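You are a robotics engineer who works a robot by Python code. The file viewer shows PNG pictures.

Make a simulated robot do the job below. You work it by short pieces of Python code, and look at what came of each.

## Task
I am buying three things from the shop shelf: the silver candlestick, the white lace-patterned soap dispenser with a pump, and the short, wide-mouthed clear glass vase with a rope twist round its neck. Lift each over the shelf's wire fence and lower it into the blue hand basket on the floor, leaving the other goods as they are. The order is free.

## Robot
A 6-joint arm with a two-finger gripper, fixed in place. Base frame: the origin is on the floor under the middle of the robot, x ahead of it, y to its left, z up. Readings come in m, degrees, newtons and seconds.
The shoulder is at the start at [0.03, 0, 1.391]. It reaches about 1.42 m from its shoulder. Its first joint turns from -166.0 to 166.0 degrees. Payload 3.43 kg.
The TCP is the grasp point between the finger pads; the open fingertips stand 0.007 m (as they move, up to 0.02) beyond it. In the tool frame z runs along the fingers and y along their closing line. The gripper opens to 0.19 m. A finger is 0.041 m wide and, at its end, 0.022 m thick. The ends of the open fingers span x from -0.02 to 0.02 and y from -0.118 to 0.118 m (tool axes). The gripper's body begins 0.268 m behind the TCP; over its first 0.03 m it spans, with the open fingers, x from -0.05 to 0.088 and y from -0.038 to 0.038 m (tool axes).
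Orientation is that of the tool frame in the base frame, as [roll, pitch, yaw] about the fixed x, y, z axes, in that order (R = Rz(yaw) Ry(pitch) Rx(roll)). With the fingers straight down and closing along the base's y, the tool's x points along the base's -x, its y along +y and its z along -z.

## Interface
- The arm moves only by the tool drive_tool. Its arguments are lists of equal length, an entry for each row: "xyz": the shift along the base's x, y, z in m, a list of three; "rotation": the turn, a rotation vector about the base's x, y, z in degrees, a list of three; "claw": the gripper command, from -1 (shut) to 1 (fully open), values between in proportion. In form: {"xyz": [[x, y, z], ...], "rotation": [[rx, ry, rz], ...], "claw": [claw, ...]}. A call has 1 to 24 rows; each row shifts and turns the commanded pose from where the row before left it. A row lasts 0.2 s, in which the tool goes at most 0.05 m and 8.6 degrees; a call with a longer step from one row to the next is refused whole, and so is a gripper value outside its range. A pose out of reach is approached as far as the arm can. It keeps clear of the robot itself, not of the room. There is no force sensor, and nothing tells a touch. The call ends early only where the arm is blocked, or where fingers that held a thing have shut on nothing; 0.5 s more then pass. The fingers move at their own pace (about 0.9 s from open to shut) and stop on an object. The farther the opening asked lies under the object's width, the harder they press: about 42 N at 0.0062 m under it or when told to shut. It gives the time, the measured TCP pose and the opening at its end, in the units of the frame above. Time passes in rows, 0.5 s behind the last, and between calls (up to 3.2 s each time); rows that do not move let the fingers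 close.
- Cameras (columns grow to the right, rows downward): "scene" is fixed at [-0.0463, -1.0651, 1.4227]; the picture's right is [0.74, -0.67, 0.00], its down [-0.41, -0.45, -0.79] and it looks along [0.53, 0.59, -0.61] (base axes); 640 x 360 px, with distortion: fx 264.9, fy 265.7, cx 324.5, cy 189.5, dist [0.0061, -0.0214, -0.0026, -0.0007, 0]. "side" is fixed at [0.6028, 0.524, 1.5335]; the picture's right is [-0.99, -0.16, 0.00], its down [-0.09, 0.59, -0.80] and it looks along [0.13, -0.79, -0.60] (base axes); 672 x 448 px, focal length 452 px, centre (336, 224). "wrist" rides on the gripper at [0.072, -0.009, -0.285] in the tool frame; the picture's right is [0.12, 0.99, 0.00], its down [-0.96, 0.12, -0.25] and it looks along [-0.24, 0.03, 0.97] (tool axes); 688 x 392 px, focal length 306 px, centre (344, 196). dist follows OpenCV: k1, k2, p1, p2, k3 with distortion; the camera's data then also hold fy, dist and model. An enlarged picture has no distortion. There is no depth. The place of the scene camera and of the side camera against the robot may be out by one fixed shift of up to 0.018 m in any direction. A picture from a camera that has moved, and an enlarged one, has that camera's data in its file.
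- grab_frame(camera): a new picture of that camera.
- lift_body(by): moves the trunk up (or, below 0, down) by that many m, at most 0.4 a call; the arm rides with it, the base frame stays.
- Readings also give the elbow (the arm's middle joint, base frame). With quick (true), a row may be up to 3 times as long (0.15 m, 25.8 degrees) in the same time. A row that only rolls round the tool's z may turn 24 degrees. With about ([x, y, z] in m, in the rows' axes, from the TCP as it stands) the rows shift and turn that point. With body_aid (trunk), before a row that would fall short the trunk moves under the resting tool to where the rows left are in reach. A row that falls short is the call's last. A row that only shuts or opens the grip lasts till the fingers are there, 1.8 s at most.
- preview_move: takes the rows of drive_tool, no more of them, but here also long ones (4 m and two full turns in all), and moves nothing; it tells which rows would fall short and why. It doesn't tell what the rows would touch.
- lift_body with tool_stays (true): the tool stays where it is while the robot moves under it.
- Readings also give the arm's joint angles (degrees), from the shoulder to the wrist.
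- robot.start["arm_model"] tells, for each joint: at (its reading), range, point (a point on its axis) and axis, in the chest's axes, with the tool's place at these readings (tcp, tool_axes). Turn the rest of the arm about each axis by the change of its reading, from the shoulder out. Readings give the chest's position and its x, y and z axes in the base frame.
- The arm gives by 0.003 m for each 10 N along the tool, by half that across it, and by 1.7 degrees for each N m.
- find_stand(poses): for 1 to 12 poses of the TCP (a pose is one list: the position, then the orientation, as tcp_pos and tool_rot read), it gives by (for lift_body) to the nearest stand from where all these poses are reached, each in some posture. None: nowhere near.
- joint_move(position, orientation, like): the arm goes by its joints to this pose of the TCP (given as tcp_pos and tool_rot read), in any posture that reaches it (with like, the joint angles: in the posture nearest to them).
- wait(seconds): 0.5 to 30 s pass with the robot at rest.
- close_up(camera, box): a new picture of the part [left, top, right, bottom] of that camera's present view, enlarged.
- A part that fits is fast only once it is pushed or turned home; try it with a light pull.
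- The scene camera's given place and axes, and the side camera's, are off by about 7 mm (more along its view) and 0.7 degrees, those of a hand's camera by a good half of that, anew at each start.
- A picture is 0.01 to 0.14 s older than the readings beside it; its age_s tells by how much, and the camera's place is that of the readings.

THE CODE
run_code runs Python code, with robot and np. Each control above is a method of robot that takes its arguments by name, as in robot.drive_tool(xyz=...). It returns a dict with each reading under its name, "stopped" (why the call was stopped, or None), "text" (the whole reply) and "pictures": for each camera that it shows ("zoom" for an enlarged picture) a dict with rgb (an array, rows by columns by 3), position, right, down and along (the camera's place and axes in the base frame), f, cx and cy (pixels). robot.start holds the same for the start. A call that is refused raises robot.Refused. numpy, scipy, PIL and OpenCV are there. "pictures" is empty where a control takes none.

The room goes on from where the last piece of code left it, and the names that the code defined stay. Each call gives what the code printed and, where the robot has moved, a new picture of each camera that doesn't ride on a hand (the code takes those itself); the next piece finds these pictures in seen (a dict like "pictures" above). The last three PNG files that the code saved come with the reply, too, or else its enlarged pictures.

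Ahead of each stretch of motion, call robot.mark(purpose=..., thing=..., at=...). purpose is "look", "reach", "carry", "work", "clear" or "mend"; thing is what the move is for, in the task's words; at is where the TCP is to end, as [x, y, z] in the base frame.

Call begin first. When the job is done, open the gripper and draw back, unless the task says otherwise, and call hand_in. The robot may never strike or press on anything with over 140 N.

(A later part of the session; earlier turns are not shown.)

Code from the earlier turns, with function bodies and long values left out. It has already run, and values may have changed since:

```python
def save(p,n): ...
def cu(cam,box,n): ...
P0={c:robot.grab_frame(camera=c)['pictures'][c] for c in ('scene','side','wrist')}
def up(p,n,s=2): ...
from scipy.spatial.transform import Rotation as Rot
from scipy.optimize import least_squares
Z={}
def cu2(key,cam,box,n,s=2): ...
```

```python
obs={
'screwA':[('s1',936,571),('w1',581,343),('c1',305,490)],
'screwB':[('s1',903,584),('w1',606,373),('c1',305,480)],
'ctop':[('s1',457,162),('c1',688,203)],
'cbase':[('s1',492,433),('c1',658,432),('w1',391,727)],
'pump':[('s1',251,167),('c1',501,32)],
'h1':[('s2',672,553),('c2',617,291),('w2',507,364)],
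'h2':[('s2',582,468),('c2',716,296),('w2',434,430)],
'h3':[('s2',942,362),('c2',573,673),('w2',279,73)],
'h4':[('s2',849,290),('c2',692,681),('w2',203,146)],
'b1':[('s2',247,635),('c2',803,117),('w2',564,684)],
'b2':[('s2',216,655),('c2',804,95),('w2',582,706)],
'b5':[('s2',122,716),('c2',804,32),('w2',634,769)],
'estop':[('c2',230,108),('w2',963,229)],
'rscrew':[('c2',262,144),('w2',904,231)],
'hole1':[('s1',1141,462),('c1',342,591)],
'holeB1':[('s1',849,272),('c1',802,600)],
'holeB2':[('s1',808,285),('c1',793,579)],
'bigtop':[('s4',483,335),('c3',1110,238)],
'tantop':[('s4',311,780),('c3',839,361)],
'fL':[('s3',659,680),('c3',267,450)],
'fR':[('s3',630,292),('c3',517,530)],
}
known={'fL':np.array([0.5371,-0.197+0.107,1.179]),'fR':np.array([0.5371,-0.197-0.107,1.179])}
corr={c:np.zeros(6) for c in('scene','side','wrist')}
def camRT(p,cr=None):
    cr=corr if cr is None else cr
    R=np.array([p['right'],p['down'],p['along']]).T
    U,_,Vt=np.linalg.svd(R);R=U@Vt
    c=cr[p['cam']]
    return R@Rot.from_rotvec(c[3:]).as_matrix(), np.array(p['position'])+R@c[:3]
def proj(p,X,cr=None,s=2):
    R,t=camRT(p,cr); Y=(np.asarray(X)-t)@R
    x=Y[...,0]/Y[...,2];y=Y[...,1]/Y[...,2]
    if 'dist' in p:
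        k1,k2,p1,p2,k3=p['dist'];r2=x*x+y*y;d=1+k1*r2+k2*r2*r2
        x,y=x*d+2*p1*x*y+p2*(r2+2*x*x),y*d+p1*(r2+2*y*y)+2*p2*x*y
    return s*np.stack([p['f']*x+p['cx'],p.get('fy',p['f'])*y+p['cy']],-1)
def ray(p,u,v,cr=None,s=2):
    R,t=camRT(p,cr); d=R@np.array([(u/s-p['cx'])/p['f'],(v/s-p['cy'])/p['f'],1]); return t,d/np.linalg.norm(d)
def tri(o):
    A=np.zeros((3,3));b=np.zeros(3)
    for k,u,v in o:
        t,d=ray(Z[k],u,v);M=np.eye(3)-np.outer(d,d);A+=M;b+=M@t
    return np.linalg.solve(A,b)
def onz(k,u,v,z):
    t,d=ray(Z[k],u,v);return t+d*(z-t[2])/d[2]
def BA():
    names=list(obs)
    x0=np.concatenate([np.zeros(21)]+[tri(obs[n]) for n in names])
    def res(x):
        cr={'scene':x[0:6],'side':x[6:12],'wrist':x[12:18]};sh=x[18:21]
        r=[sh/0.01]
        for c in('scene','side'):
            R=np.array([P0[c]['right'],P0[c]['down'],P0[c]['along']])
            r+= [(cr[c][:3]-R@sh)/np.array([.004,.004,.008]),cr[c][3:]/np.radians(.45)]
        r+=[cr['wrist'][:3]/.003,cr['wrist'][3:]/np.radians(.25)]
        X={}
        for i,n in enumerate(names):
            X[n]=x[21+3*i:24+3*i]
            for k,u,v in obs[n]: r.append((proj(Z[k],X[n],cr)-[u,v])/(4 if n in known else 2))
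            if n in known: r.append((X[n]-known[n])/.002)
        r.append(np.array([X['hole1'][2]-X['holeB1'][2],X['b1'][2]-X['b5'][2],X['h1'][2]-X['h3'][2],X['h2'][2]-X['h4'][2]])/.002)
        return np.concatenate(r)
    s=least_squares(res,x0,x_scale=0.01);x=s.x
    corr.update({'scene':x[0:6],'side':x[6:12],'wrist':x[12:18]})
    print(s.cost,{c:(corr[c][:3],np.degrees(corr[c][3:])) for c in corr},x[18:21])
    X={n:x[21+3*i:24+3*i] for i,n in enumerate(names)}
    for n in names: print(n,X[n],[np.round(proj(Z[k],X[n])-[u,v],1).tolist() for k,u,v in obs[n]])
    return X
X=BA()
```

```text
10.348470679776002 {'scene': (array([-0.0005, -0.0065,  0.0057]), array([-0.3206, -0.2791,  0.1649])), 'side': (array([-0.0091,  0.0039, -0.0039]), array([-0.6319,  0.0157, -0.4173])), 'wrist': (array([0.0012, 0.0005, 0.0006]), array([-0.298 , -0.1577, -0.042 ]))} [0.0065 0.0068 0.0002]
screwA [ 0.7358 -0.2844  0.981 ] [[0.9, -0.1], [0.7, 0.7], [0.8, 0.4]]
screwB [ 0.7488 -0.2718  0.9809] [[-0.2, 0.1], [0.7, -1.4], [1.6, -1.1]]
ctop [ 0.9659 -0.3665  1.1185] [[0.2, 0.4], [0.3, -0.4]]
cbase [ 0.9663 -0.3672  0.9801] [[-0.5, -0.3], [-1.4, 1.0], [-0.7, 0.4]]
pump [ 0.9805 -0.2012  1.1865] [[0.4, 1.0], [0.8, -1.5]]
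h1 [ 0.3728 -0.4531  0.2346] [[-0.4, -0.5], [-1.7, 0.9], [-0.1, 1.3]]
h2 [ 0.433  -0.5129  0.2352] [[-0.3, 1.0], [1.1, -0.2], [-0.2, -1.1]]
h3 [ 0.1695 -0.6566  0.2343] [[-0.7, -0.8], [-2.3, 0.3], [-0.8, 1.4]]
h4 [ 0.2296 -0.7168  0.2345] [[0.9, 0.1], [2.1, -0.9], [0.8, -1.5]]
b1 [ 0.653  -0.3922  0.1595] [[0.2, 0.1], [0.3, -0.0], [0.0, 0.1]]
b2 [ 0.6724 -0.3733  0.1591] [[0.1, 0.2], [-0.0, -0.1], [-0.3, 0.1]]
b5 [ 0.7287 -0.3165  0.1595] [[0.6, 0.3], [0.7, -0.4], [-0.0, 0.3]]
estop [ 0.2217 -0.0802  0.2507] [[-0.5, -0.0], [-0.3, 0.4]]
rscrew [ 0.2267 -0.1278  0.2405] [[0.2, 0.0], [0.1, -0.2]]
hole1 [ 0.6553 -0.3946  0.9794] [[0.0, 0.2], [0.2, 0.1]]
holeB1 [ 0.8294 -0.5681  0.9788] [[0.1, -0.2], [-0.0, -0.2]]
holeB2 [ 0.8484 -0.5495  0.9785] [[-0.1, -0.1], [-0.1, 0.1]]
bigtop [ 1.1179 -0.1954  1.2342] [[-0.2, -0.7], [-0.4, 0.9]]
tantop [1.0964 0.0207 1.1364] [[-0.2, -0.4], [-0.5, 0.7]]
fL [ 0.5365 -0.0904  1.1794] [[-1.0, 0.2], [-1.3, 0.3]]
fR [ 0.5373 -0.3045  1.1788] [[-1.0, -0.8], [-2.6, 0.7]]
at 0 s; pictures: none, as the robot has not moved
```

```python
c45=np.sqrt(.5)
U=np.array([c45,c45,0]);V=np.array([c45,-c45,0]);K=np.array([0,0,1.])
def S(x): x=np.asarray(x);return np.stack([x@U,x@V,x[...,2]],-1)
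def B(u,v,z): return u*U+v*V+z*K
for n in X: print(n,S(X[n]))
def onv(k,u,v,vv):
    t,d=ray(Z[k],u,v);return t+d*(vv-t@V)/(d@V)
def line_uv(obsl):
    # line along U: solve v,z
    A=[];b=[]
    for k,u,v in obsl:
        t,d=ray(Z[k],u,v);n=np.cross(d,U);n/=np.linalg.norm(n);A.append([n@V,n[2]]);b.append(n@t)
    s=np.linalg.lstsq(np.array(A),np.array(b),rcond=None)[0];return s,np.array(A)@s-b
print('fence top',line_uv([('s1',1200,347),('s1',700,529),('s1',100,748),('w1',400,230),('w1',700,553),('w1',900,765),('c1',277,480)]))
print('fence bot',line_uv([('s1',1200,490),('s1',700,687),('w1',440,143),('w1',800,535),('c1',271,605)]))
print('strip edge',line_uv([('s1',1278,548),('s1',700,798),('w1',440,15),('w1',820,448),('c1',226,662)]))
print('fence end',S(onv('s1',1252,340,0.70)))
for k,u,v in[('s1',1278,548)]: print(S(onv(k,u,v,0.675)))
for vv in(0.67,0.68,0.70,0.75): print('upper',vv,S(onv('s4',0,162,vv)),S(onv('s4',600,83,vv)),S(onv('s4',1160,3,vv)))
print('under bracket',[S((lambda t,d:t+d*(0.145-t@U)/(d@U))(*ray(Z['c3'],u,v))) for u,v in[(905,0),(1279,88)]])
cu2('c4','scene',[310,110,450,170],'a.png')
cu2('c5','scene',[340,0,480,70],'b.png')
cu2('s5','side',[90,130,250,255],'c.png')
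```

```text
screwA [0.3192 0.7214 0.981 ]
screwB [0.3374 0.7217 0.9809]
ctop [0.4238 0.9422 1.1185]
cbase [0.4236 0.943  0.9801]
pump [0.5511 0.8356 1.1865]
h1 [-0.0568  0.584   0.2346]
h2 [-0.0565  0.6688  0.2352]
h3 [-0.3445  0.5841  0.2343]
h4 [-0.3445  0.6692  0.2345]
b1 [0.1844 0.739  0.1595]
b2 [0.2115 0.7394 0.1591]
b5 [0.2915 0.7391 0.1595]
estop [0.1001 0.2135 0.2507]
rscrew [0.0699 0.2506 0.2405]
hole1 [0.1844 0.7424 0.9794]
holeB1 [0.1848 0.9882 0.9788]
holeB2 [0.2113 0.9885 0.9785]
bigtop [0.6522 0.9286 1.2342]
tantop [0.7899 0.7606 1.1364]
fL [0.3154 0.4432 1.1794]
fR [0.1646 0.5952 1.1788]
fence top (array([0.706 , 1.0571]), array([-0.0003, -0.0003, -0.0001,  0.0008, -0.    ,  0.0003, -0.0005]))
fence bot (array([0.7046, 0.983 ]), array([ 0.001 , -0.0008, -0.0007,  0.0005,  0.0001]))
strip edge (array([0.6802, 0.9503]), array([-0.0007,  0.0002,  0.001 , -0.    , -0.0005]))
fence end [0.1618 0.7    1.0557]
[0.1556 0.675  0.9561]
upper 0.67 [0.8049 0.67   1.3925] [0.6443 0.67   1.391 ] [0.4406 0.67   1.3911]
upper 0.68 [0.8048 0.68   1.3902] [0.6416 0.68   1.3887] [0.4347 0.68   1.3888]
upper 0.7 [0.8048 0.7    1.3856] [0.6363 0.7    1.3841] [0.4227 0.7    1.3842]
upper 0.75 [0.8046 0.75   1.3742] [0.623  0.75   1.3725] [0.3928 0.75   1.3727]
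under bracket [array([0.145 , 0.7635, 1.3834]), array([0.145 , 0.9144, 1.3542])]
c4 {'f': 1211.0, 'cx': 66.1, 'cy': 403.8}
c5 {'f': 1199.5, 'cx': -70.4, 'cy': 877.4}
s5 {'f': 1620.4, 'cx': 930.9, 'cy': 336.9}
at 0 s; pictures: a.png, b.png, c.png
```

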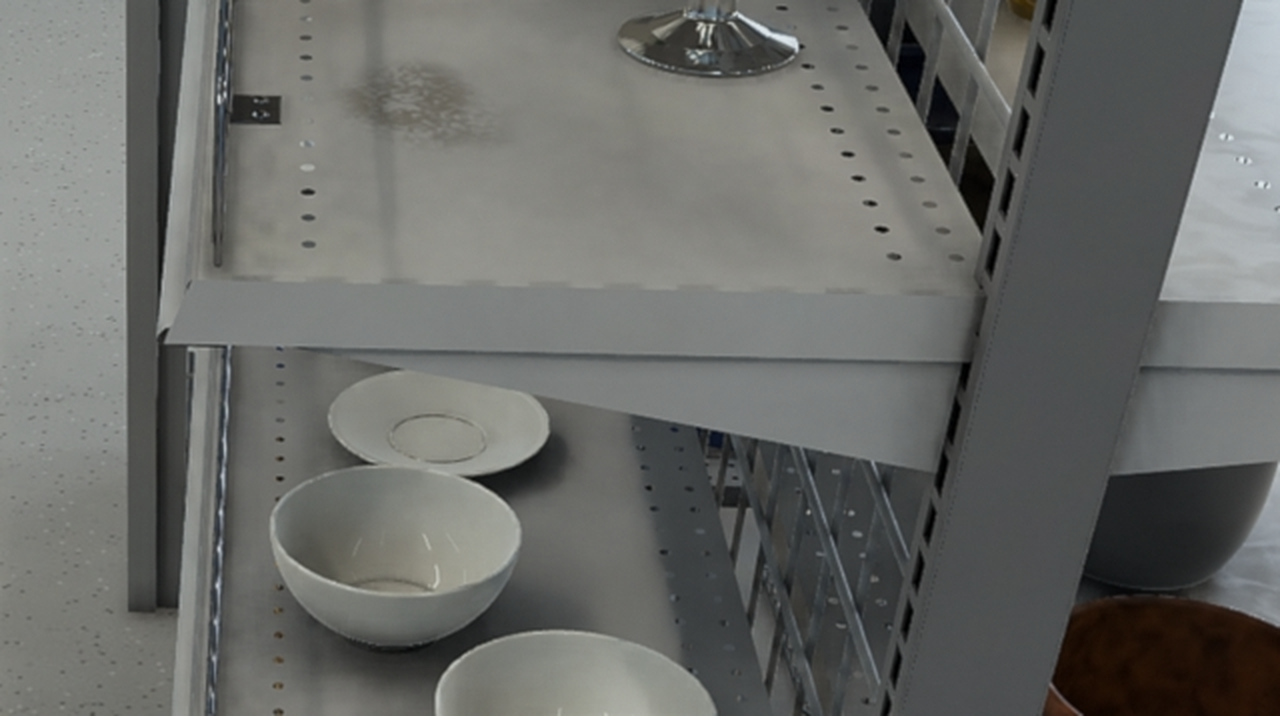

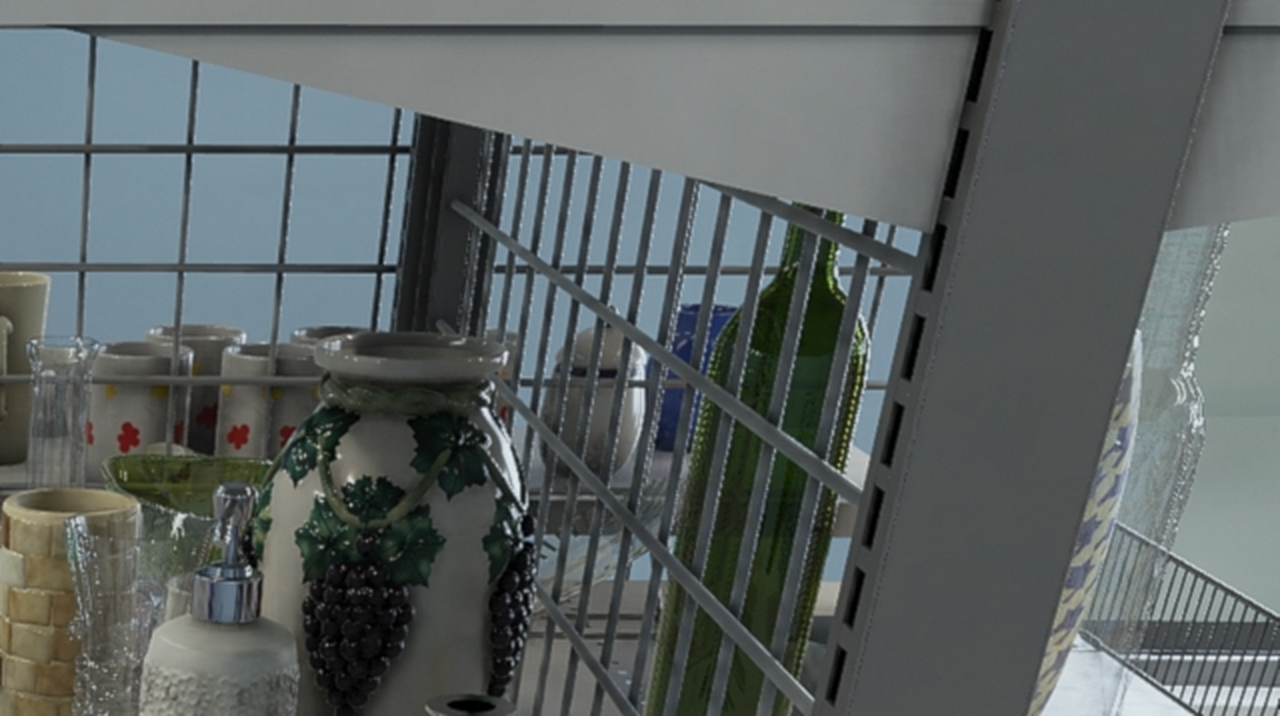

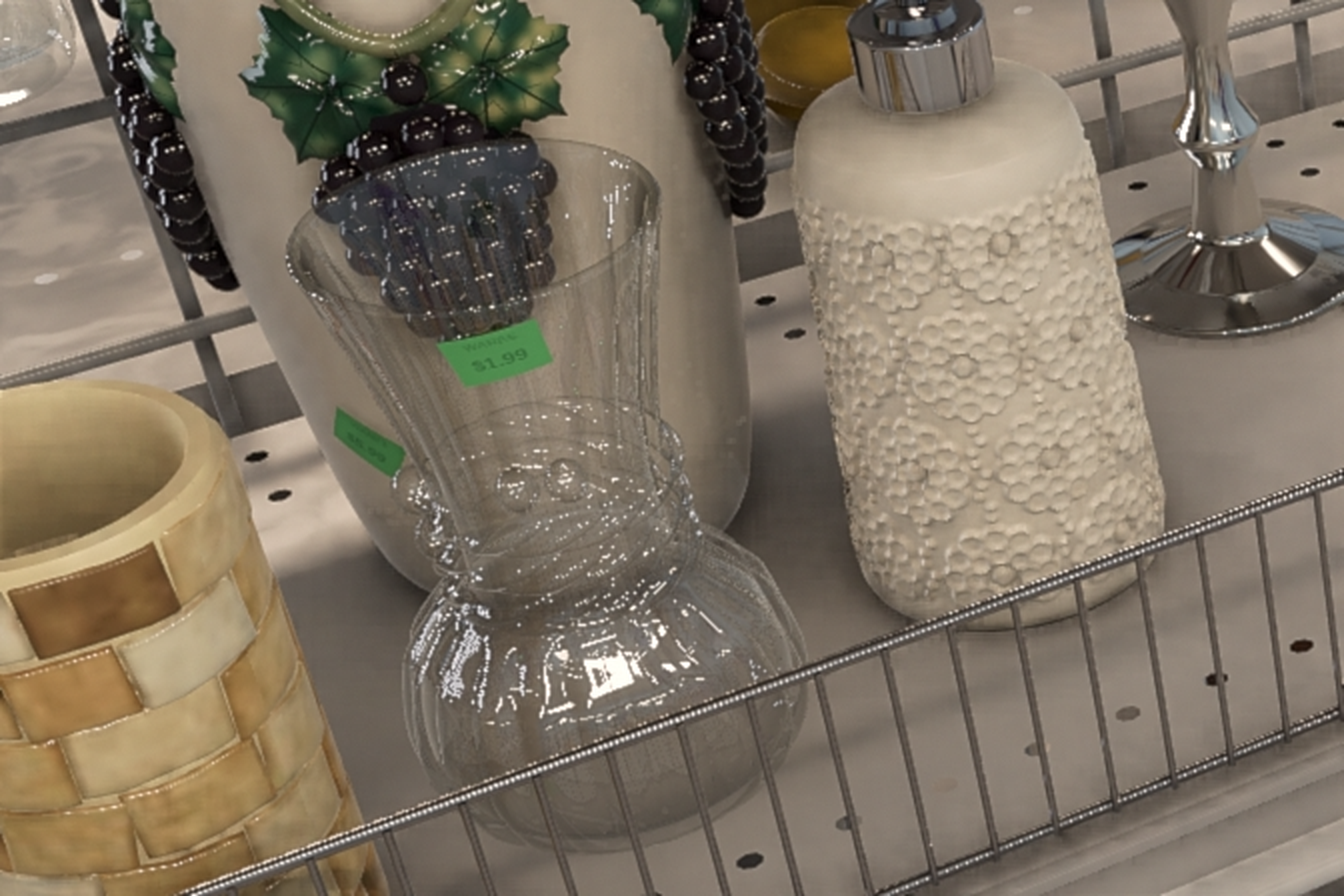

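```python
from PIL import ImageDraw
def sil(k,pts,c):
    out=[]
    for u,v in pts:
        t,d=ray(Z[k],u,v);C=B(c[0],c[1],0);l=((C-t)[:2]@d[:2])/(d[:2]@d[:2]);p=t+l*d
        n=np.array([d[1],-d[0]]);n/=np.linalg.norm(n)
        out.append((round(float((p-C)[:2]@n),4),round(float(p[2]-0.979),4)))
    return out
cC=(0.4237,0.9425);cD=(0.551,0.8356)
print('cand',sil('s1',[(413,168),(502,158),(424,200),(497,205),(456,280),(485,280),(449,343),(508,337),(462,370),(502,370),(460,410),(513,405),(582,425)],cC))
print('cand',sil('c1',[(652,204),(724,204),(657,245),(710,248),(664,300),(686,302),(645,350),(694,350),(586,430),(730,435)],cC))
print('disp',sil('s1',[(184,360),(384,330),(205,520),(415,470),(228,640),(442,600),(222,270),(319,262)],cD))
print('disp',sil('c1',[(432,160),(551,165),(418,260),(547,260),(410,350),(543,350),(468,110),(522,110)],cD))
print('disp',sil('w1',[(620,783),(792,783)],cD))
print('spout',S(onv('s1',413,172,0.8356)))
# vase rim
rim=[('s5',287,258),('s5',661,195),('s5',540,139),('s5',350,181),('s5',450,148),('s5',620,153),('s5',380,310),('s5',560,283),('s5',620,251),('c5',66,522)]
def res(x):
    r=[]
    for k,u,v in rim:
        a=np.linspace(0,2*np.pi,1500);P=B(x[0],x[1],x[2])+x[3]*np.stack([np.cos(a),np.sin(a),0*a],1)
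        r.append(np.min(np.linalg.norm(proj(Z[k],P)-[u,v],axis=1)))
    return r
s=least_squares(res,[0.67,0.79,1.14,0.045],x_scale=.01,diff_step=1e-4);print(s.x,s.fun)
cV=s.x[:2]
print('vase',sil('s5',[(402,690),(808,670),(440,490),(659,400),(445,580),(700,520),(370,385),(659,300),(392,490)],cV))
print('vase',sil('c1',[(346,265),(378,200),(380,140),(368,60),(360,305)],cV))
print('big',sil('s4',[(362,520),(722,620),(690,470),(716,780),(470,770),(368,350),(598,325)],(0.6522,0.9286)))
print('tan',sil('s4',[(197,810),(428,760)],(0.79,0.7606)),sil('c1',[(317,45),(428,45),(310,250)],(0.79,0.7606)))
```

```text
cand [(-0.0194, 0.1386), (0.0198, 0.1399), (-0.0165, 0.1231), (0.0152, 0.1177), (-0.0072, 0.0828), (0.0058, 0.0815), (-0.0142, 0.0513), (0.0131, 0.0515), (-0.01, 0.0365), (0.0085, 0.0345), (-0.0134, 0.0155), (0.0116, 0.0153), (0.0432, 0.0016)]
cand [(-0.0211, 0.1376), (0.0202, 0.1399), (-0.015, 0.1147), (0.016, 0.1148), (-0.0065, 0.083), (0.0067, 0.0827), (-0.0137, 0.0524), (0.0157, 0.0545), (-0.0437, 0.0), (0.0456, 0.0041)]
disp [(-0.0379, 0.1348), (0.0382, 0.136), (-0.0432, 0.0635), (0.0418, 0.0718), (-0.0447, 0.0046), (0.0447, 0.0069), (-0.0175, 0.169), (0.0181, 0.1673)]
disp [(-0.0382, 0.1313), (0.0385, 0.1304), (-0.0432, 0.0687), (0.0421, 0.0716), (-0.0449, 0.0089), (0.0456, 0.0125), (-0.0173, 0.1616), (0.0168, 0.1624)]
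disp [(0.0452, 0.0101), (-0.0435, 0.0003)]
spout [0.4886 0.8356 1.1691]
[0.6778 0.7976 1.147  0.0416] [1.19   2.871  1.4025 0.2668 2.1547 0.2571 0.1643 2.0792 2.139  0.1211]
vase [(-0.0482, 0.045), (0.0494, 0.0196), (-0.0253, 0.0986), (0.0298, 0.1101), (-0.0306, 0.0729), (0.0322, 0.0728), (-0.0332, 0.1318), (0.0357, 0.138), (-0.0358, 0.1022)]
vase [(-0.0509, 0.0291), (-0.0297, 0.0745), (-0.0303, 0.1147), (-0.0412, 0.1659), (-0.0393, 0.0005)]
big [(-0.0732, 0.1807), (0.0742, 0.0937), (0.0751, 0.1774), (0.0524, -0.0027), (-0.0643, 0.038), (-0.0479, 0.2564), (0.0494, 0.2529)]
tan [(-0.0397, 0.1597), (0.0419, 0.1526)] [(-0.0396, 0.1545), (0.0424, 0.1553), (-0.0406, 0.0085)]
at 0 s; pictures: none, as the robot has not moved
```

```python
print('rim',[S(onz('c2',u,v,0.235)) for u,v in[(385,450),(370,450),(922,480),(934,480),(670,307),(670,294),(630,665)]])
print('rim w',[S(onz('w2',u,v,0.235)) for u,v in[(180,400),(170,410),(560,115),(570,105)]])
for z in(0.003,0.01,0.02):
  print('floor',z,[S(onz('c2',u,v,z))[:2] for u,v in[(660,472),(862,580),(460,580),(603,623)]],[S(onz('w2',u,v,z))[:2] for u,v in[(350,208),(295,405),(555,185),(447,251)]],[S(onz('s2',u,v,z))[:2] for u,v in[(800,532),(600,425),(783,605)]])
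print('mark',S(tri([('c2',603,623),('w2',447,251)])))
print('post',S(onz('c4',150,610,0)))
am=robot.start['arm_model'];Q0=np.array(am['at']);PT=np.array(am['point']);AX=np.array(am['axis']);RG=np.array(am['range'])
def fk(q,cz):
    R=np.eye(3);t=np.zeros(3);pts=[]
    for i in range(7):
        pts.append(R@PT[i]+t)
        if i==2: continue
        Ri=Rot.from_rotvec(AX[i]/np.linalg.norm(AX[i])*np.radians(q[i]-Q0[i])).as_matrix()
        t=t+R@(PT[i]-Ri@PT[i]);R=R@Ri
    o=np.array([0.0007,0,cz])
    return R@np.array(am['tcp'])+t+o,R@np.array(am['tool_axes']).T,np.array(pts)+o
def TR(yaw,th):
    # yaw: heading from +v toward +u ; th: pitch below horizontal ; camera underneath
    h=np.cos(np.radians(yaw))*V+np.sin(np.radians(yaw))*U
    z=np.cos(np.radians(th))*h-np.sin(np.radians(th))*K;y=np.cross(K,h);return np.array([np.cross(y,z),y,z]).T
def ik(p,R,cz,q0):
    idx=[0,1,3,4,5,6]
    def f(x):
        q=np.zeros(7);q[idx]=x;a,b,_=fk(q,cz);return np.r_[(a-p),0.3*Rot.from_matrix(b@R.T).as_rotvec()]
    s=least_squares(f,np.array(q0,float)[idx]);q=np.zeros(7);q[idx]=s.x;return q,np.linalg.norm(s.fun)
def rpy(R): return Rot.from_matrix(R).as_euler('xyz',degrees=True)
poses={'vase':(B(.678,.7976,1.084),TR(20,47)),'vaseout':(B(.60,.60,1.19),TR(20,47)),'disp':(B(.551,.8356,1.09),TR(0,47)),'cand':(B(.4237,.9425,1.10),TR(5,35)),'candout':(B(.40,.6,1.20),TR(5,35)),'bfar':(B(-.2,.74,.11),TR(0,47)),'bfar35':(B(-.2,.74,.127),TR(0,35)),'bmid':(B(-.2,.61,.12),TR(0,47))}
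for cz in(1.389,1.2,1.1,1.022):
  print(cz)
  for n,(p,R) in poses.items():
    q,e=ik(p,R,cz,[0,40,0,100,-60,-30,60] if n[0]!='b' else [70,100,0,70,0,-50,0]);print(' ',n,q.round(0),round(e,4),S(fk(q,cz)[2][3]))
print(robot.find_stand(poses=[list(p)+list(rpy(R)) for p,R in poses.values()])['text'])
```

```text
rim [array([-0.1977,  0.4221,  0.235 ]), array([-0.1983,  0.4106,  0.235 ]), array([-0.2004,  0.8313,  0.235 ]), array([-0.1999,  0.8404,  0.235 ]), array([-0.0684,  0.6306,  0.235 ]), array([-0.0567,  0.6296,  0.235 ]), array([-0.3375,  0.6244,  0.235 ])]
rim w [array([-0.2112,  0.8271,  0.235 ]), array([-0.2106,  0.8398,  0.235 ]), array([-0.1776,  0.421 ,  0.235 ]), array([-0.1782,  0.4096,  0.235 ])]
floor 0.003 [array([-0.0923,  0.6171]), array([-0.1758,  0.7979]), array([-0.1929,  0.4535]), array([-0.2208,  0.58  ])] [array([-0.3118,  0.6311]), array([-0.2085,  0.8034]), array([-0.2009,  0.4557]), array([-0.2218,  0.581 ])] [array([-0.3103,  0.6313]), array([-0.2565,  0.8018]), array([-0.2461,  0.5935])]
floor 0.01 [array([-0.0956,  0.6176]), array([-0.1788,  0.7975]), array([-0.1958,  0.4548]), array([-0.2236,  0.5807])] [array([-0.3094,  0.6303]), array([-0.2067,  0.8018]), array([-0.199 ,  0.4558]), array([-0.2199,  0.5805])] [array([-0.3052,  0.6287]), array([-0.2516,  0.7984]), array([-0.2413,  0.5911])]
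floor 0.02 [array([-0.1005,  0.6183]), array([-0.183 ,  0.7969]), array([-0.1999,  0.4567]), array([-0.2275,  0.5817])] [array([-0.306 ,  0.6292]), array([-0.204 ,  0.7996]), array([-0.1964,  0.4559]), array([-0.2171,  0.5798])] [array([-0.2979,  0.6249]), array([-0.2447,  0.7936]), array([-0.2344,  0.5876])]
mark [-0.2214  0.5805  0.0048]
post [1.3886 0.6188 0.    ]
1.389
  vase [  -3.   51.    0.   93. -103.   19.  124.] 0.0 [0.3703 0.3394 1.7124]
  vaseout [ -12.   31.    0.  121. -109.   26.  140.] 0.0 [0.3024 0.2036 1.8536]
  disp [  0.  50.   0.  95.  93. -29. -57.] 0.0 [0.3509 0.3519 1.7201]
  cand [ 12.  51.   0. 104.  42. -35. -20.] 0.0 [0.2762 0.4198 1.7111]
  candout [-10.  30.   0. 143.  55. -51.  -7.] 0.0 [0.2906 0.2065 1.8594]
  bfar [ 69. 148.   0.  10. -38. -19.  18.] 0.081 [-0.0852  0.2647  0.8843]
  bfar35 [ 71. 150.   0.  10. -33. -30.  12.] 0.0914 [-0.0845  0.2412  0.8735]
  bmid [ 79. 154.   0.  10. -47. -28.  16.] 0.0289 [-0.0967  0.1984  0.8598]
1.2
  vase [ -3.  39.   0.  89. -57.  22.  76.] 0.0 [0.3108 0.2851 1.6178]
  vaseout [-12.  18.   0. 112. -62.  28.  88.] 0.0 [0.2006 0.1375 1.7317]
  disp [  0.  38.   0.  90. -60.  34.  92.] 0.0 [0.2928 0.2936 1.6243]
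  cand [  12.   37.    0.  102. -114.   25.  133.] 0.0 [0.2235 0.3373 1.6327]
  candout [-10.   9.   0. 135. -97.  40. 134.] 0.0 [0.1305 0.0962 1.7576]
  bfar [ 72. 124.   0.  56. -27. -43.  -0.] 0.0 [-0.1808  0.4188  0.8437]
  bfar35 [ 75. 131.   0.  51. -30. -56.  -1.] 0.0 [-0.1822  0.3691  0.7959]
  bmid [ 81. 123.   0.  72. -29. -56. -11.] 0.0 [-0.2432  0.3861  0.8496]
1.1
  vase [ -3.  34.   0.  84. -41.  29.  58.] 0.0 [0.2846 0.2612 1.5485]
  vaseout [-12.  13.   0. 104. -45.  35.  68.] 0.0 [0.1642 0.1139 1.6472]
  disp [  0.  33.   0.  85. -49.  40.  77.] 0.0 [0.2676 0.2683 1.5543]
  cand [ 12.  30.   0.  98. -90.  22. 107.] 0.0 [0.1975 0.2967 1.5704]
  candout [-10.   1.   0. 127. -79.  40. 110.] 0.0 [0.0699 0.0545 1.6702]
  bfar [ 72. 112.   0.  77. -23. -51.  -5.] 0.0 [-0.2104  0.4768  0.8453]
  bfar35 [ 75. 118.   0.  74. -27. -65.  -7.] 0.0 [-0.2224  0.4379  0.7951]
  bmid [ 81. 113.   0.  90. -27. -63. -15.] 0.0 [-0.2759  0.4314  0.8361]
1.022
  vase [ -3.  32.   0.  78. -33.  36.  48.] 0.0 [0.27   0.2479 1.4856]
  vaseout [-12.  11.   0.  96. -37.  43.  58.] 0.0 [0.1471 0.1028 1.5752]
  disp [  0.  31.   0.  78. -42.  46.  68.] 0.0 [0.2536 0.2542 1.4909]
  cand [ 12.  27.   0.  93. -70.  24.  85.] 0.0 [0.1808 0.2706 1.5125]
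  candout [-10.  -2.   0. 120. -67.  43.  94.] 0.0 [0.0384 0.0329 1.5949]
  bfar [ 72. 104.   0.  89. -22. -55.  -7.] 0.0 [-0.2245  0.5047  0.8425]
  bfar35 [ 75. 110.   0.  87. -26. -70.  -9.] 0.0 [-0.242   0.4715  0.7894]
  bmid [ 81. 106.   0. 102. -26. -67. -17.] 0.0 [-0.2934  0.4556  0.8256]
by: -0.3
at 0 s; pictures: scene, side
```

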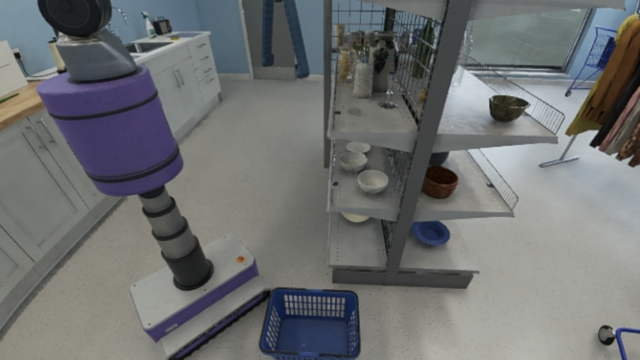

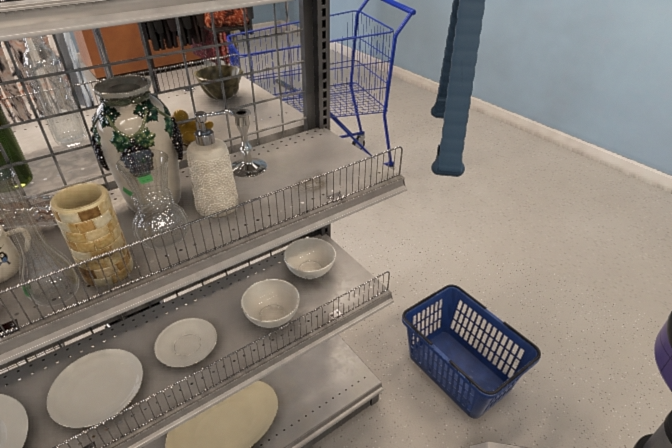

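```python
cu2('s6','side',[100,160,212,235],'a.png')
cu2('c6','scene',[305,35,412,95],'b.png')
cu2('w3','wrist',[190,130,500,260],'c.png')
```

```text
s6 {'f': 2700.6, 'cx': 1411.2, 'cy': 382.3}
c6 {'f': 1585.4, 'cx': 116.3, 'cy': 919.4}
w3 {'f': 680.2, 'cx': 341.8, 'cy': 198.2}
at 0 s; pictures: a.png, b.png, c.png
```

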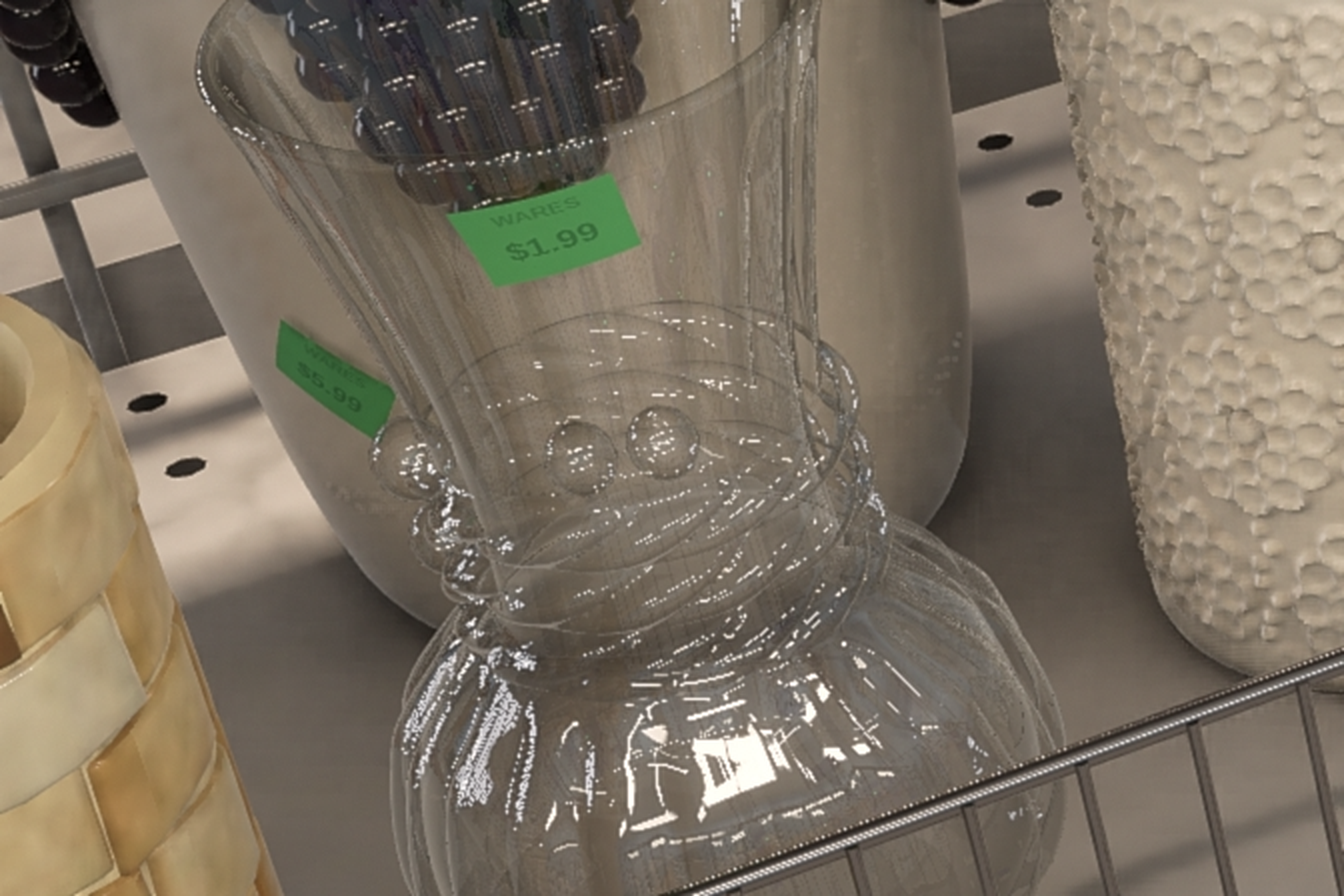

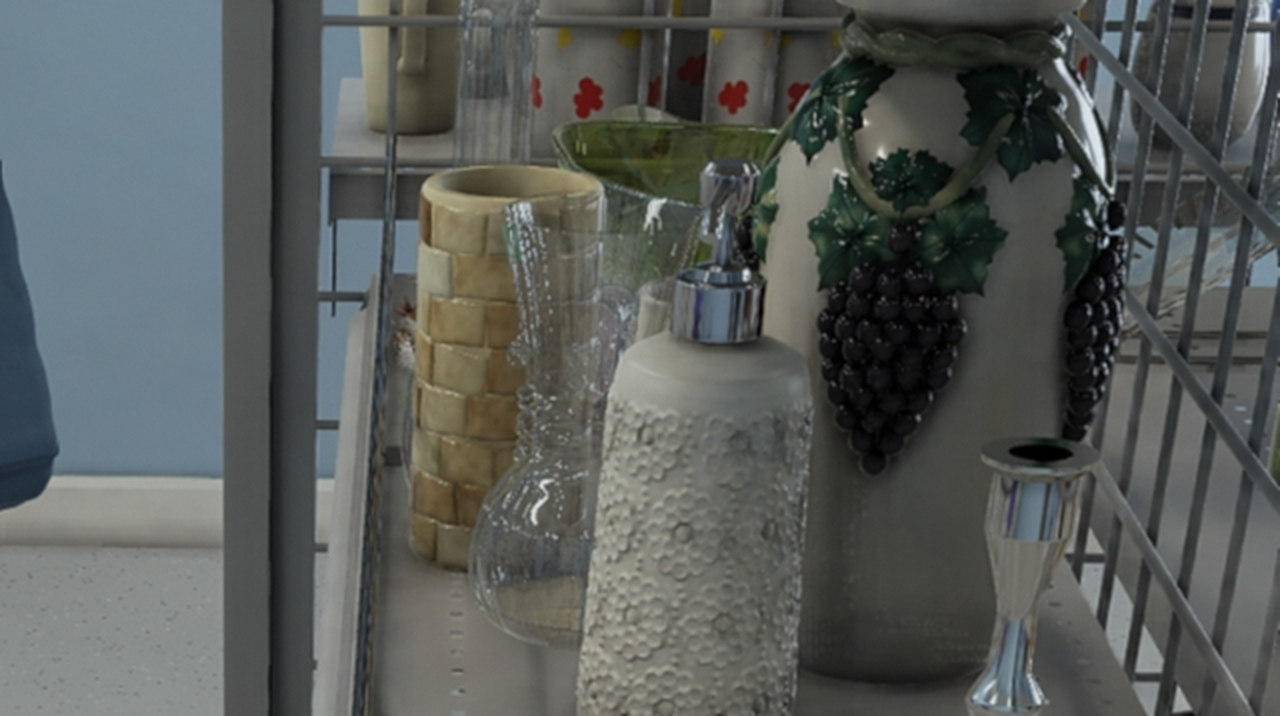

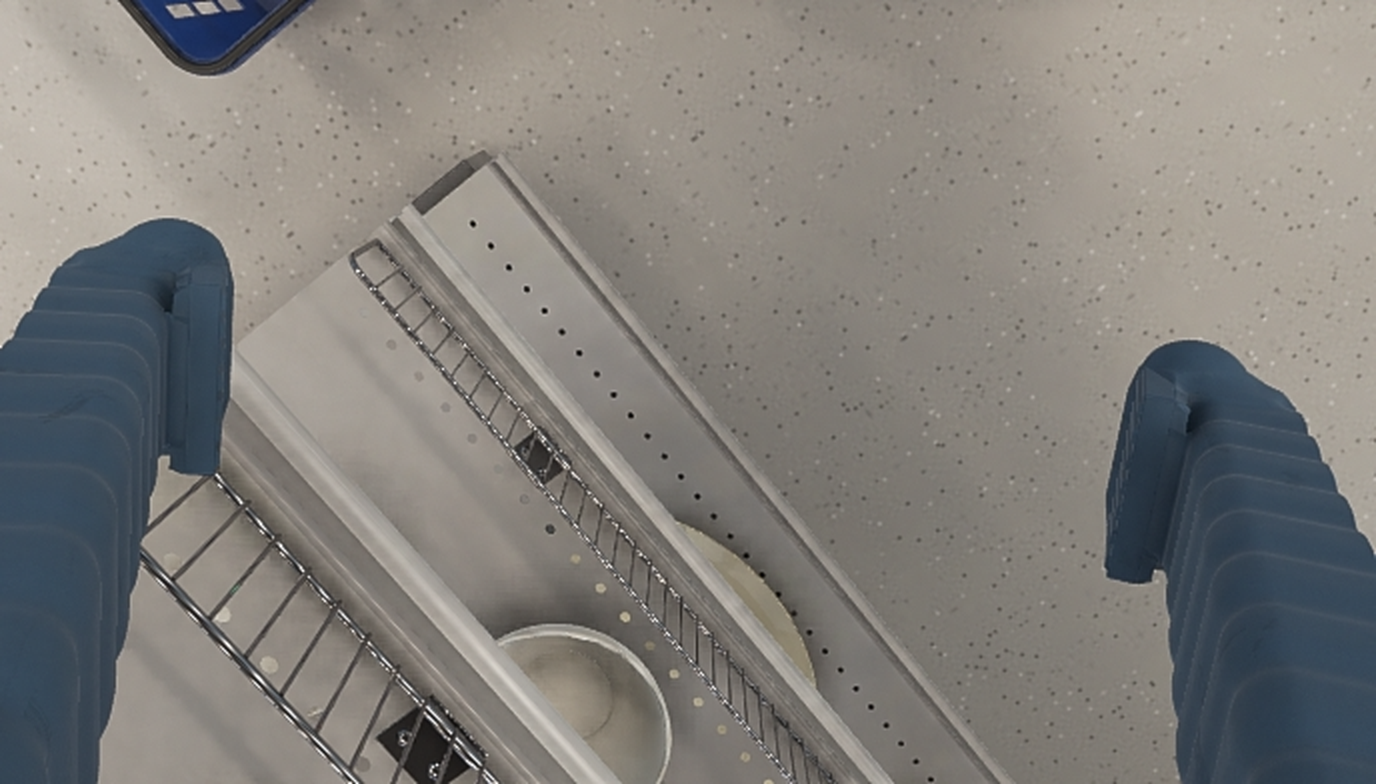

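```python
from scipy.interpolate import PchipInterpolator, CubicSpline
last=robot.start
def cur():
    return np.array(last['tcp_pos']),Rot.from_euler('xyz',last['tool_rot'],degrees=True).as_matrix()
def dense(wps,n=600):
    # wps: u,v,z,yaw,pitch,opening
    W=np.array(wps,float);d=np.diff(W,axis=0)
    L=np.r_[0,np.cumsum(np.maximum(np.linalg.norm(d[:,:3],axis=1)/.05,np.linalg.norm(d[:,3:5],axis=1)/8.6)+1e-3)]
    return PchipInterpolator(L,W)(np.linspace(0,L[-1],n))
def sample(D,vmax=.92,v0=.3,v1=.2,acc=.25):
    d=np.diff(D,axis=0);c=np.maximum(np.linalg.norm(d[:,:3],axis=1)/.05,np.linalg.norm(d[:,3:5],axis=1)/8.6)+1e-9
    s=np.r_[0,np.cumsum(c)];m=(s[1:]+s[:-1])/2
    v=np.minimum(vmax,np.minimum(np.sqrt(v0**2+2*acc*m),np.sqrt(v1**2+2*acc*(s[-1]-m))))
    t=np.r_[0,np.cumsum(c/v)];n=int(np.ceil(t[-1]));tt=np.linspace(0,t[-1],n+1)[1:]
    return np.stack([np.interp(tt,t,D[:,i]) for i in range(6)],1)
def rows(Wp,start=None):
    p,R=cur() if start is None else start;xyz=[];rot=[];cl=[]
    for w in Wp:
        p2=B(*w[:3]);R2=TR(w[3],w[4]);xyz.append((p2-p).round(5).tolist());rot.append(Rot.from_matrix(R2@R.T).as_rotvec(degrees=True).round(3).tolist());cl.append(float(np.clip(w[5]/.095-1,-1,1)));p,R=p2,R2
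    return dict(xyz=xyz,rotation=rot,claw=cl)
def sim(Wp,q=None,cz=None):
    q=last['joint angles'] if q is None else q;cz=cz or last['chest position'][2]
    for w in Wp:
        R=TR(w[3],w[4]);p=B(*w[:3]);q,e=ik(p,R,cz,q)
        pts=np.array([[x,y,-z] for x in(-.02,.02) for y in(-w[5]/2-.022,w[5]/2+.022) for z in(-.02,0)]+[[-.022,y,-z] for y in(-.045,.045) for z in np.arange(0,.27,.01)]+[[x,y,-z] for x in(-.05,.088) for y in(-.04,.04) for z in np.arange(.268,.45,.01)])
        s=S(p+pts@R.T);up_=np.linalg.norm(np.maximum(0,np.array([.15,.68,1.388])-s),axis=1).min()
        print(np.round(w,3),q.round(0),round(e,4),'upper gap %.3f'%up_)
    return q
def go(Wp):
    global last
    for i in range(0,len(Wp),24):
        last=robot.drive_tool(**rows(Wp[i:i+24]))
        if last['stopped']: print('STOPPED',last['stopped']);break
    print(last['text']);print('shelf frame',S(last['tcp_pos']));return not last['stopped']
robot.mark(purpose='reach',thing='silver candlestick',at=B(.4237,.9425,1.098).round(3).tolist())
last=robot.lift_body(by=-0.33,tool_stays=True);print(last['text'])
s0=S(last['tcp_pos'])
Wa=sample(dense([[*s0,45,90,.19],[.345,.66,1.17,22,52,.10],[.405,.81,1.145,8,35,.07]]))
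sim(Wa);print(robot.preview_move(**rows(Wa))['text'])
```

```text
time: 5.4
tcp_pos: [0.5374, -0.1972, 1.1752]
tool_rot: [179.9, -0.1, -180.0]
opening: 0.19
joint angles: [21.3, 6.8, 0.0, 93.4, 0.0, 79.8, -21.3]
elbow: [0.1349, -0.0391, 1.6233]
trunk travel left (down, up): [-0.038, 0.402]
chest position: [0.0011, -0.0004, 1.0611]
chest axes: [[1.0, 0.0001, -0.0005], [-0.0001, 1.0, 0.0], [0.0005, 0.0, 1.0]]
[ 0.248  0.525  1.175 43.443 87.06   0.182] [ 22.   6.   0.  95.   1.  77. -20.] 0.0 upper gap 0.101
[ 0.259  0.536  1.175 40.974 82.501  0.171] [ 22.   4.   0.  97.   2.  71. -18.] 0.0 upper gap 0.107
[ 0.275  0.553  1.175 37.583 76.447  0.156] [ 22.   2.   0. 101.   4.  64. -16.] 0.0 upper gap 0.114
[ 0.292  0.574  1.174 33.866 70.101  0.14 ] [ 21.   0.   0. 105.   4.  55. -12.] 0.0 upper gap 0.120
[ 0.309  0.6    1.173 30.005 63.842  0.125] [ 20.  -0.   0. 108.   3.  46.  -6.] 0.0 upper gap 0.118
[ 0.327  0.629  1.172 25.979 57.689  0.112] [ 18.  -0.   0. 111.  -1.  37.   2.] 0.0 upper gap 0.114
[ 0.346  0.662  1.17  21.758 51.667  0.099] [ 15.   1.   0. 114. -11.  28.  16.] 0.0 upper gap 0.109
[ 0.364  0.7    1.166 17.576 46.114  0.089] [ 13.   3.   0. 115. -29.  21.  38.] 0.0 upper gap 0.104
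[ 0.38   0.739  1.159 13.907 41.58   0.08 ] [ 11.   7.   0. 115. -53.  19.  66.] 0.0 upper gap 0.095
[ 0.392  0.773  1.152 11.032 38.263  0.075] [  9.  11.   0. 114. -71.  20.  86.] 0.0 upper gap 0.082
[ 0.4    0.796  1.148  9.096 36.15   0.072] [  9.  13.   0. 112. -81.  22.  97.] 0.0 upper gap 0.075
[ 0.405  0.81   1.145  8.    35.     0.07 ] [  8.  15.   0. 111. -85.  23. 102.] 0.0 upper gap 0.072
every row is in reach
at 5 s; pictures: scene, side
```

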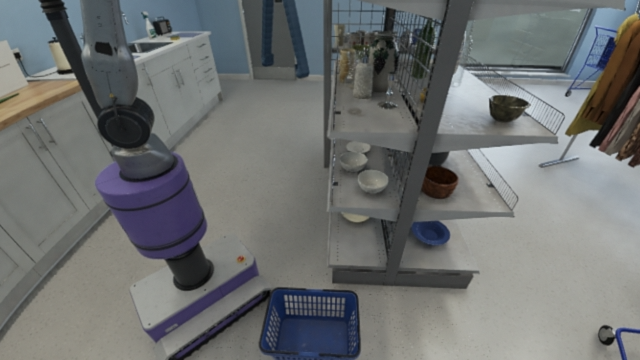

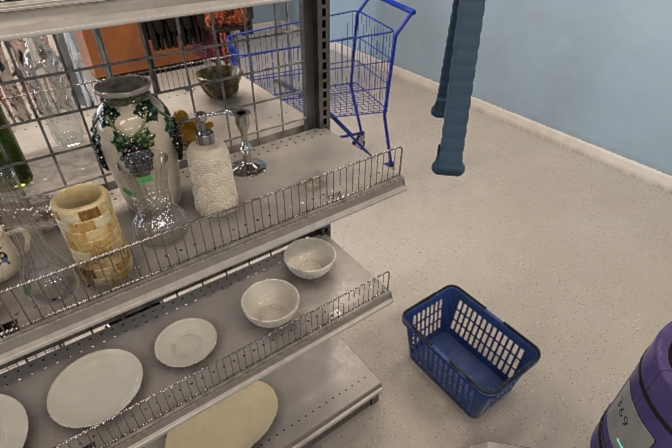

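```python
def inplane(u,v):
    s=S(np.array([.03,0,0]));return np.degrees(np.arctan2(u-s[0],v-s[1]))
for off in(0,1,3,8):
    W=[[.1,.62,1.19,inplane(.1,.62)+off,60,.05],[-.05,.72,1.1,inplane(-.05,.72)+off,47,.05],[-.15,.75,.9,inplane(-.15,.75)+off,47,.05],[-.2,.75,.5,inplane(-.2,.75)+off,47,.05],[-.25,.745,.125,inplane(-.25,.745)+off,35,.05]]
    r=robot.preview_move(**rows(W));print(off,{k:v for k,v in r.items() if k!='pictures'})
```

```text
0 {'stopped': None, 'text': "would fall short: row 1 (row 1: the arm would meet the robot's body; short by 0.007 m and 2.0 degrees; another posture of the arm reaches the last pose; with body_aid the robot looks for a place from which the rows are in reach)", 'would fall short': "row 1 (row 1: the arm would meet the robot's body; short by 0.007 m and 2.0 degrees; another posture of the arm reaches the last pose; with body_aid the robot looks for a place from which the rows are in reach)"}
1 {'stopped': None, 'text': "would fall short: row 1, 2, 3, 4, 5 (row 1: the arm would meet the robot's body; short by 0.007 m and 2.0 degrees; another posture of the arm reaches the last pose; with body_aid the robot looks for a place from which the rows are in reach)", 'would fall short': "row 1, 2, 3, 4, 5 (row 1: the arm would meet the robot's body; short by 0.007 m and 2.0 degrees; another posture of the arm reaches the last pose; with body_aid the robot looks for a place from which the rows are in reach)"}
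3 {'stopped': None, 'text': "would fall short: row 1, 2, 3, 4, 5 (row 1: the arm would meet the robot's body; short by 0.008 m and 2.0 degrees; another posture of the arm reaches the last pose; with body_aid the robot looks for a place from which the rows are in reach)", 'would fall short': "row 1, 2, 3, 4, 5 (row 1: the arm would meet the robot's body; short by 0.008 m and 2.0 degrees; another posture of the arm reaches the last pose; with body_aid the robot looks for a place from which the rows are in reach)"}
8 {'stopped': None, 'text': "would fall short: row 1, 2, 4, 5 (row 1: the arm would meet the robot's body; short by 0.005 m and 1.0 degrees; another posture of the arm reaches the last pose; with body_aid the robot looks for a place from which the rows are in reach)", 'would fall short': "row 1, 2, 4, 5 (row 1: the arm would meet the robot's body; short by 0.005 m and 1.0 degrees; another posture of the arm reaches the last pose; with body_aid the robot looks for a place from which the rows are in reach)"}
at 5 s; pictures: scene, side
```

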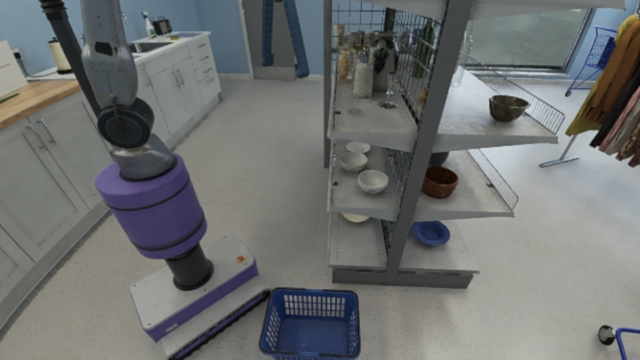

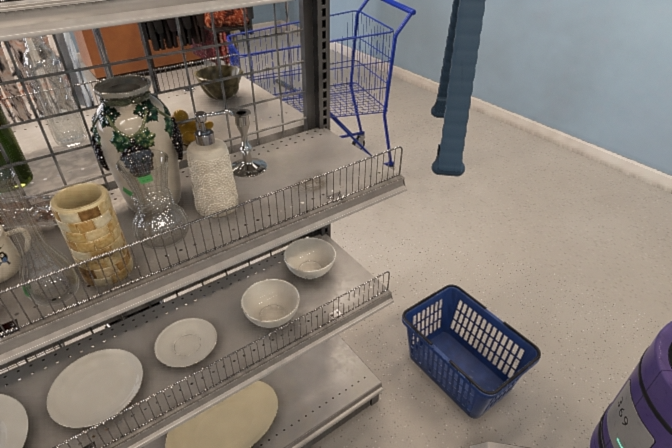

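```python
for v in(.62,.63,.64,.66):
    W=[[.1,v,1.19,inplane(.1,v),60,.05]];sim(W);print(robot.preview_move(**rows(W))['text'])
for W in([[.3,.58,1.19,inplane(.3,.58),55,.05]],[[.4,.5,1.19,inplane(.4,.5),55,.05]],[[.4,.6,1.19,8,47,.05],[.38,.6,1.20,8,35,.05]],[[.4,.6,1.19,8,47,.05],[.38,.64,1.20,8,35,.05]]):
    sim(W);print(robot.preview_move(**rows(W))['text'])
for off in(0,.2,.5,1,3,-1,-3):
    W=[[.1,.7,1.19,inplane(.1,.7)+off,60,.05],[-.05,.76,1.1,inplane(-.05,.76)+off,47,.05],[-.15,.77,.9,inplane(-.15,.77)+off,47,.05],[-.2,.75,.5,inplane(-.2,.75)+off,47,.05],[-.25,.745,.125,inplane(-.25,.745)+off,35,.05]]
    r=robot.preview_move(**rows(W));print(off,r['text'])
```

```text
[ 0.1    0.62   1.19   7.496 60.     0.05 ] [ 37.  -7.   0. 114.  -0.  43.   0.] 0.0 upper gap 0.134
would fall short: row 1 (row 1: the arm would meet the robot's body; short by 0.007 m and 2.0 degrees; the last pose is in reach with the trunk moved by 0.05 m; with body_aid the robot looks for a place from which the rows are in reach)
[ 0.1    0.63   1.19   7.374 60.     0.05 ] [ 38.  -6.   0. 114.  -0.  43.   0.] 0.0 upper gap 0.126
every row is in reach
[ 0.1    0.64   1.19   7.256 60.     0.05 ] [ 38.  -5.   0. 113.  -0.  43.   0.] 0.0 upper gap 0.117
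every row is in reach
[ 0.1    0.66   1.19   7.031 60.     0.05 ] [ 38.  -3.   0. 111.  -0.  43.   0.] 0.0 upper gap 0.100
every row is in reach
[ 0.3    0.58   1.19  26.515 55.     0.05 ] [ 18.  -8.   0. 118.  -0.  35.   0.] 0.0 upper gap 0.152
every row is in reach
[ 0.4    0.5    1.19  38.349 55.     0.05 ] [  7.  -9.   0. 119.  -0.  35.   0.] 0.0 upper gap 0.210
every row is in reach
[ 0.4   0.6   1.19  8.   47.    0.05] [ -4.  -0.   0. 115. -45.  39.  70.] 0.0 upper gap 0.167
[ 0.38  0.6   1.2   8.   35.    0.05] [ -7.  -4.   0. 127. -74.  36. 100.] 0.0 upper gap 0.174
every row is in reach
[ 0.4   0.6   1.19  8.   47.    0.05] [ -4.  -0.   0. 115. -45.  39.  70.] 0.0 upper gap 0.167
[ 0.38  0.64  1.2   8.   35.    0.05] [ -3.  -1.   0. 124. -75.  33.  98.] 0.0 upper gap 0.151
every row is in reach
0 every row is in reach
0.2 every row is in reach
0.5 would fall short: row 3 (row 3: the arm can't take that pose from this posture; short by 0.146 m and 4.0 degrees; another posture of the arm reaches the last pose; with body_aid the robot looks for a place from which the rows are in reach)
1 would fall short: row 3, 4, 5 (row 3: the arm can't take that pose from this posture; short by 0.144 m and 4.0 degrees; another posture of the arm reaches the last pose; with body_aid the robot looks for a place from which the rows are in reach)
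3 would fall short: row 3, 4, 5 (row 3: joint 4 at its end (1 is at the shoulder); short by 0.01 m and 1.0 degrees; another posture of the arm reaches the last pose; with body_aid the robot looks for a place from which the rows are in reach)
-1 would fall short: row 3, 4, 5 (row 3: the arm can't take that pose from this posture; short by 0.144 m and 4.0 degrees; another posture of the arm reaches the last pose; with body_aid the robot looks for a place from which the rows are in reach)
-3 would fall short: row 3, 4, 5 (row 3: joint 4 at its end (1 is at the shoulder); short by 0.012 m and 1.0 degrees; another posture of the arm reaches the last pose; with body_aid the robot looks for a place from which the rows are in reach)
at 5 s; pictures: scene, side
```

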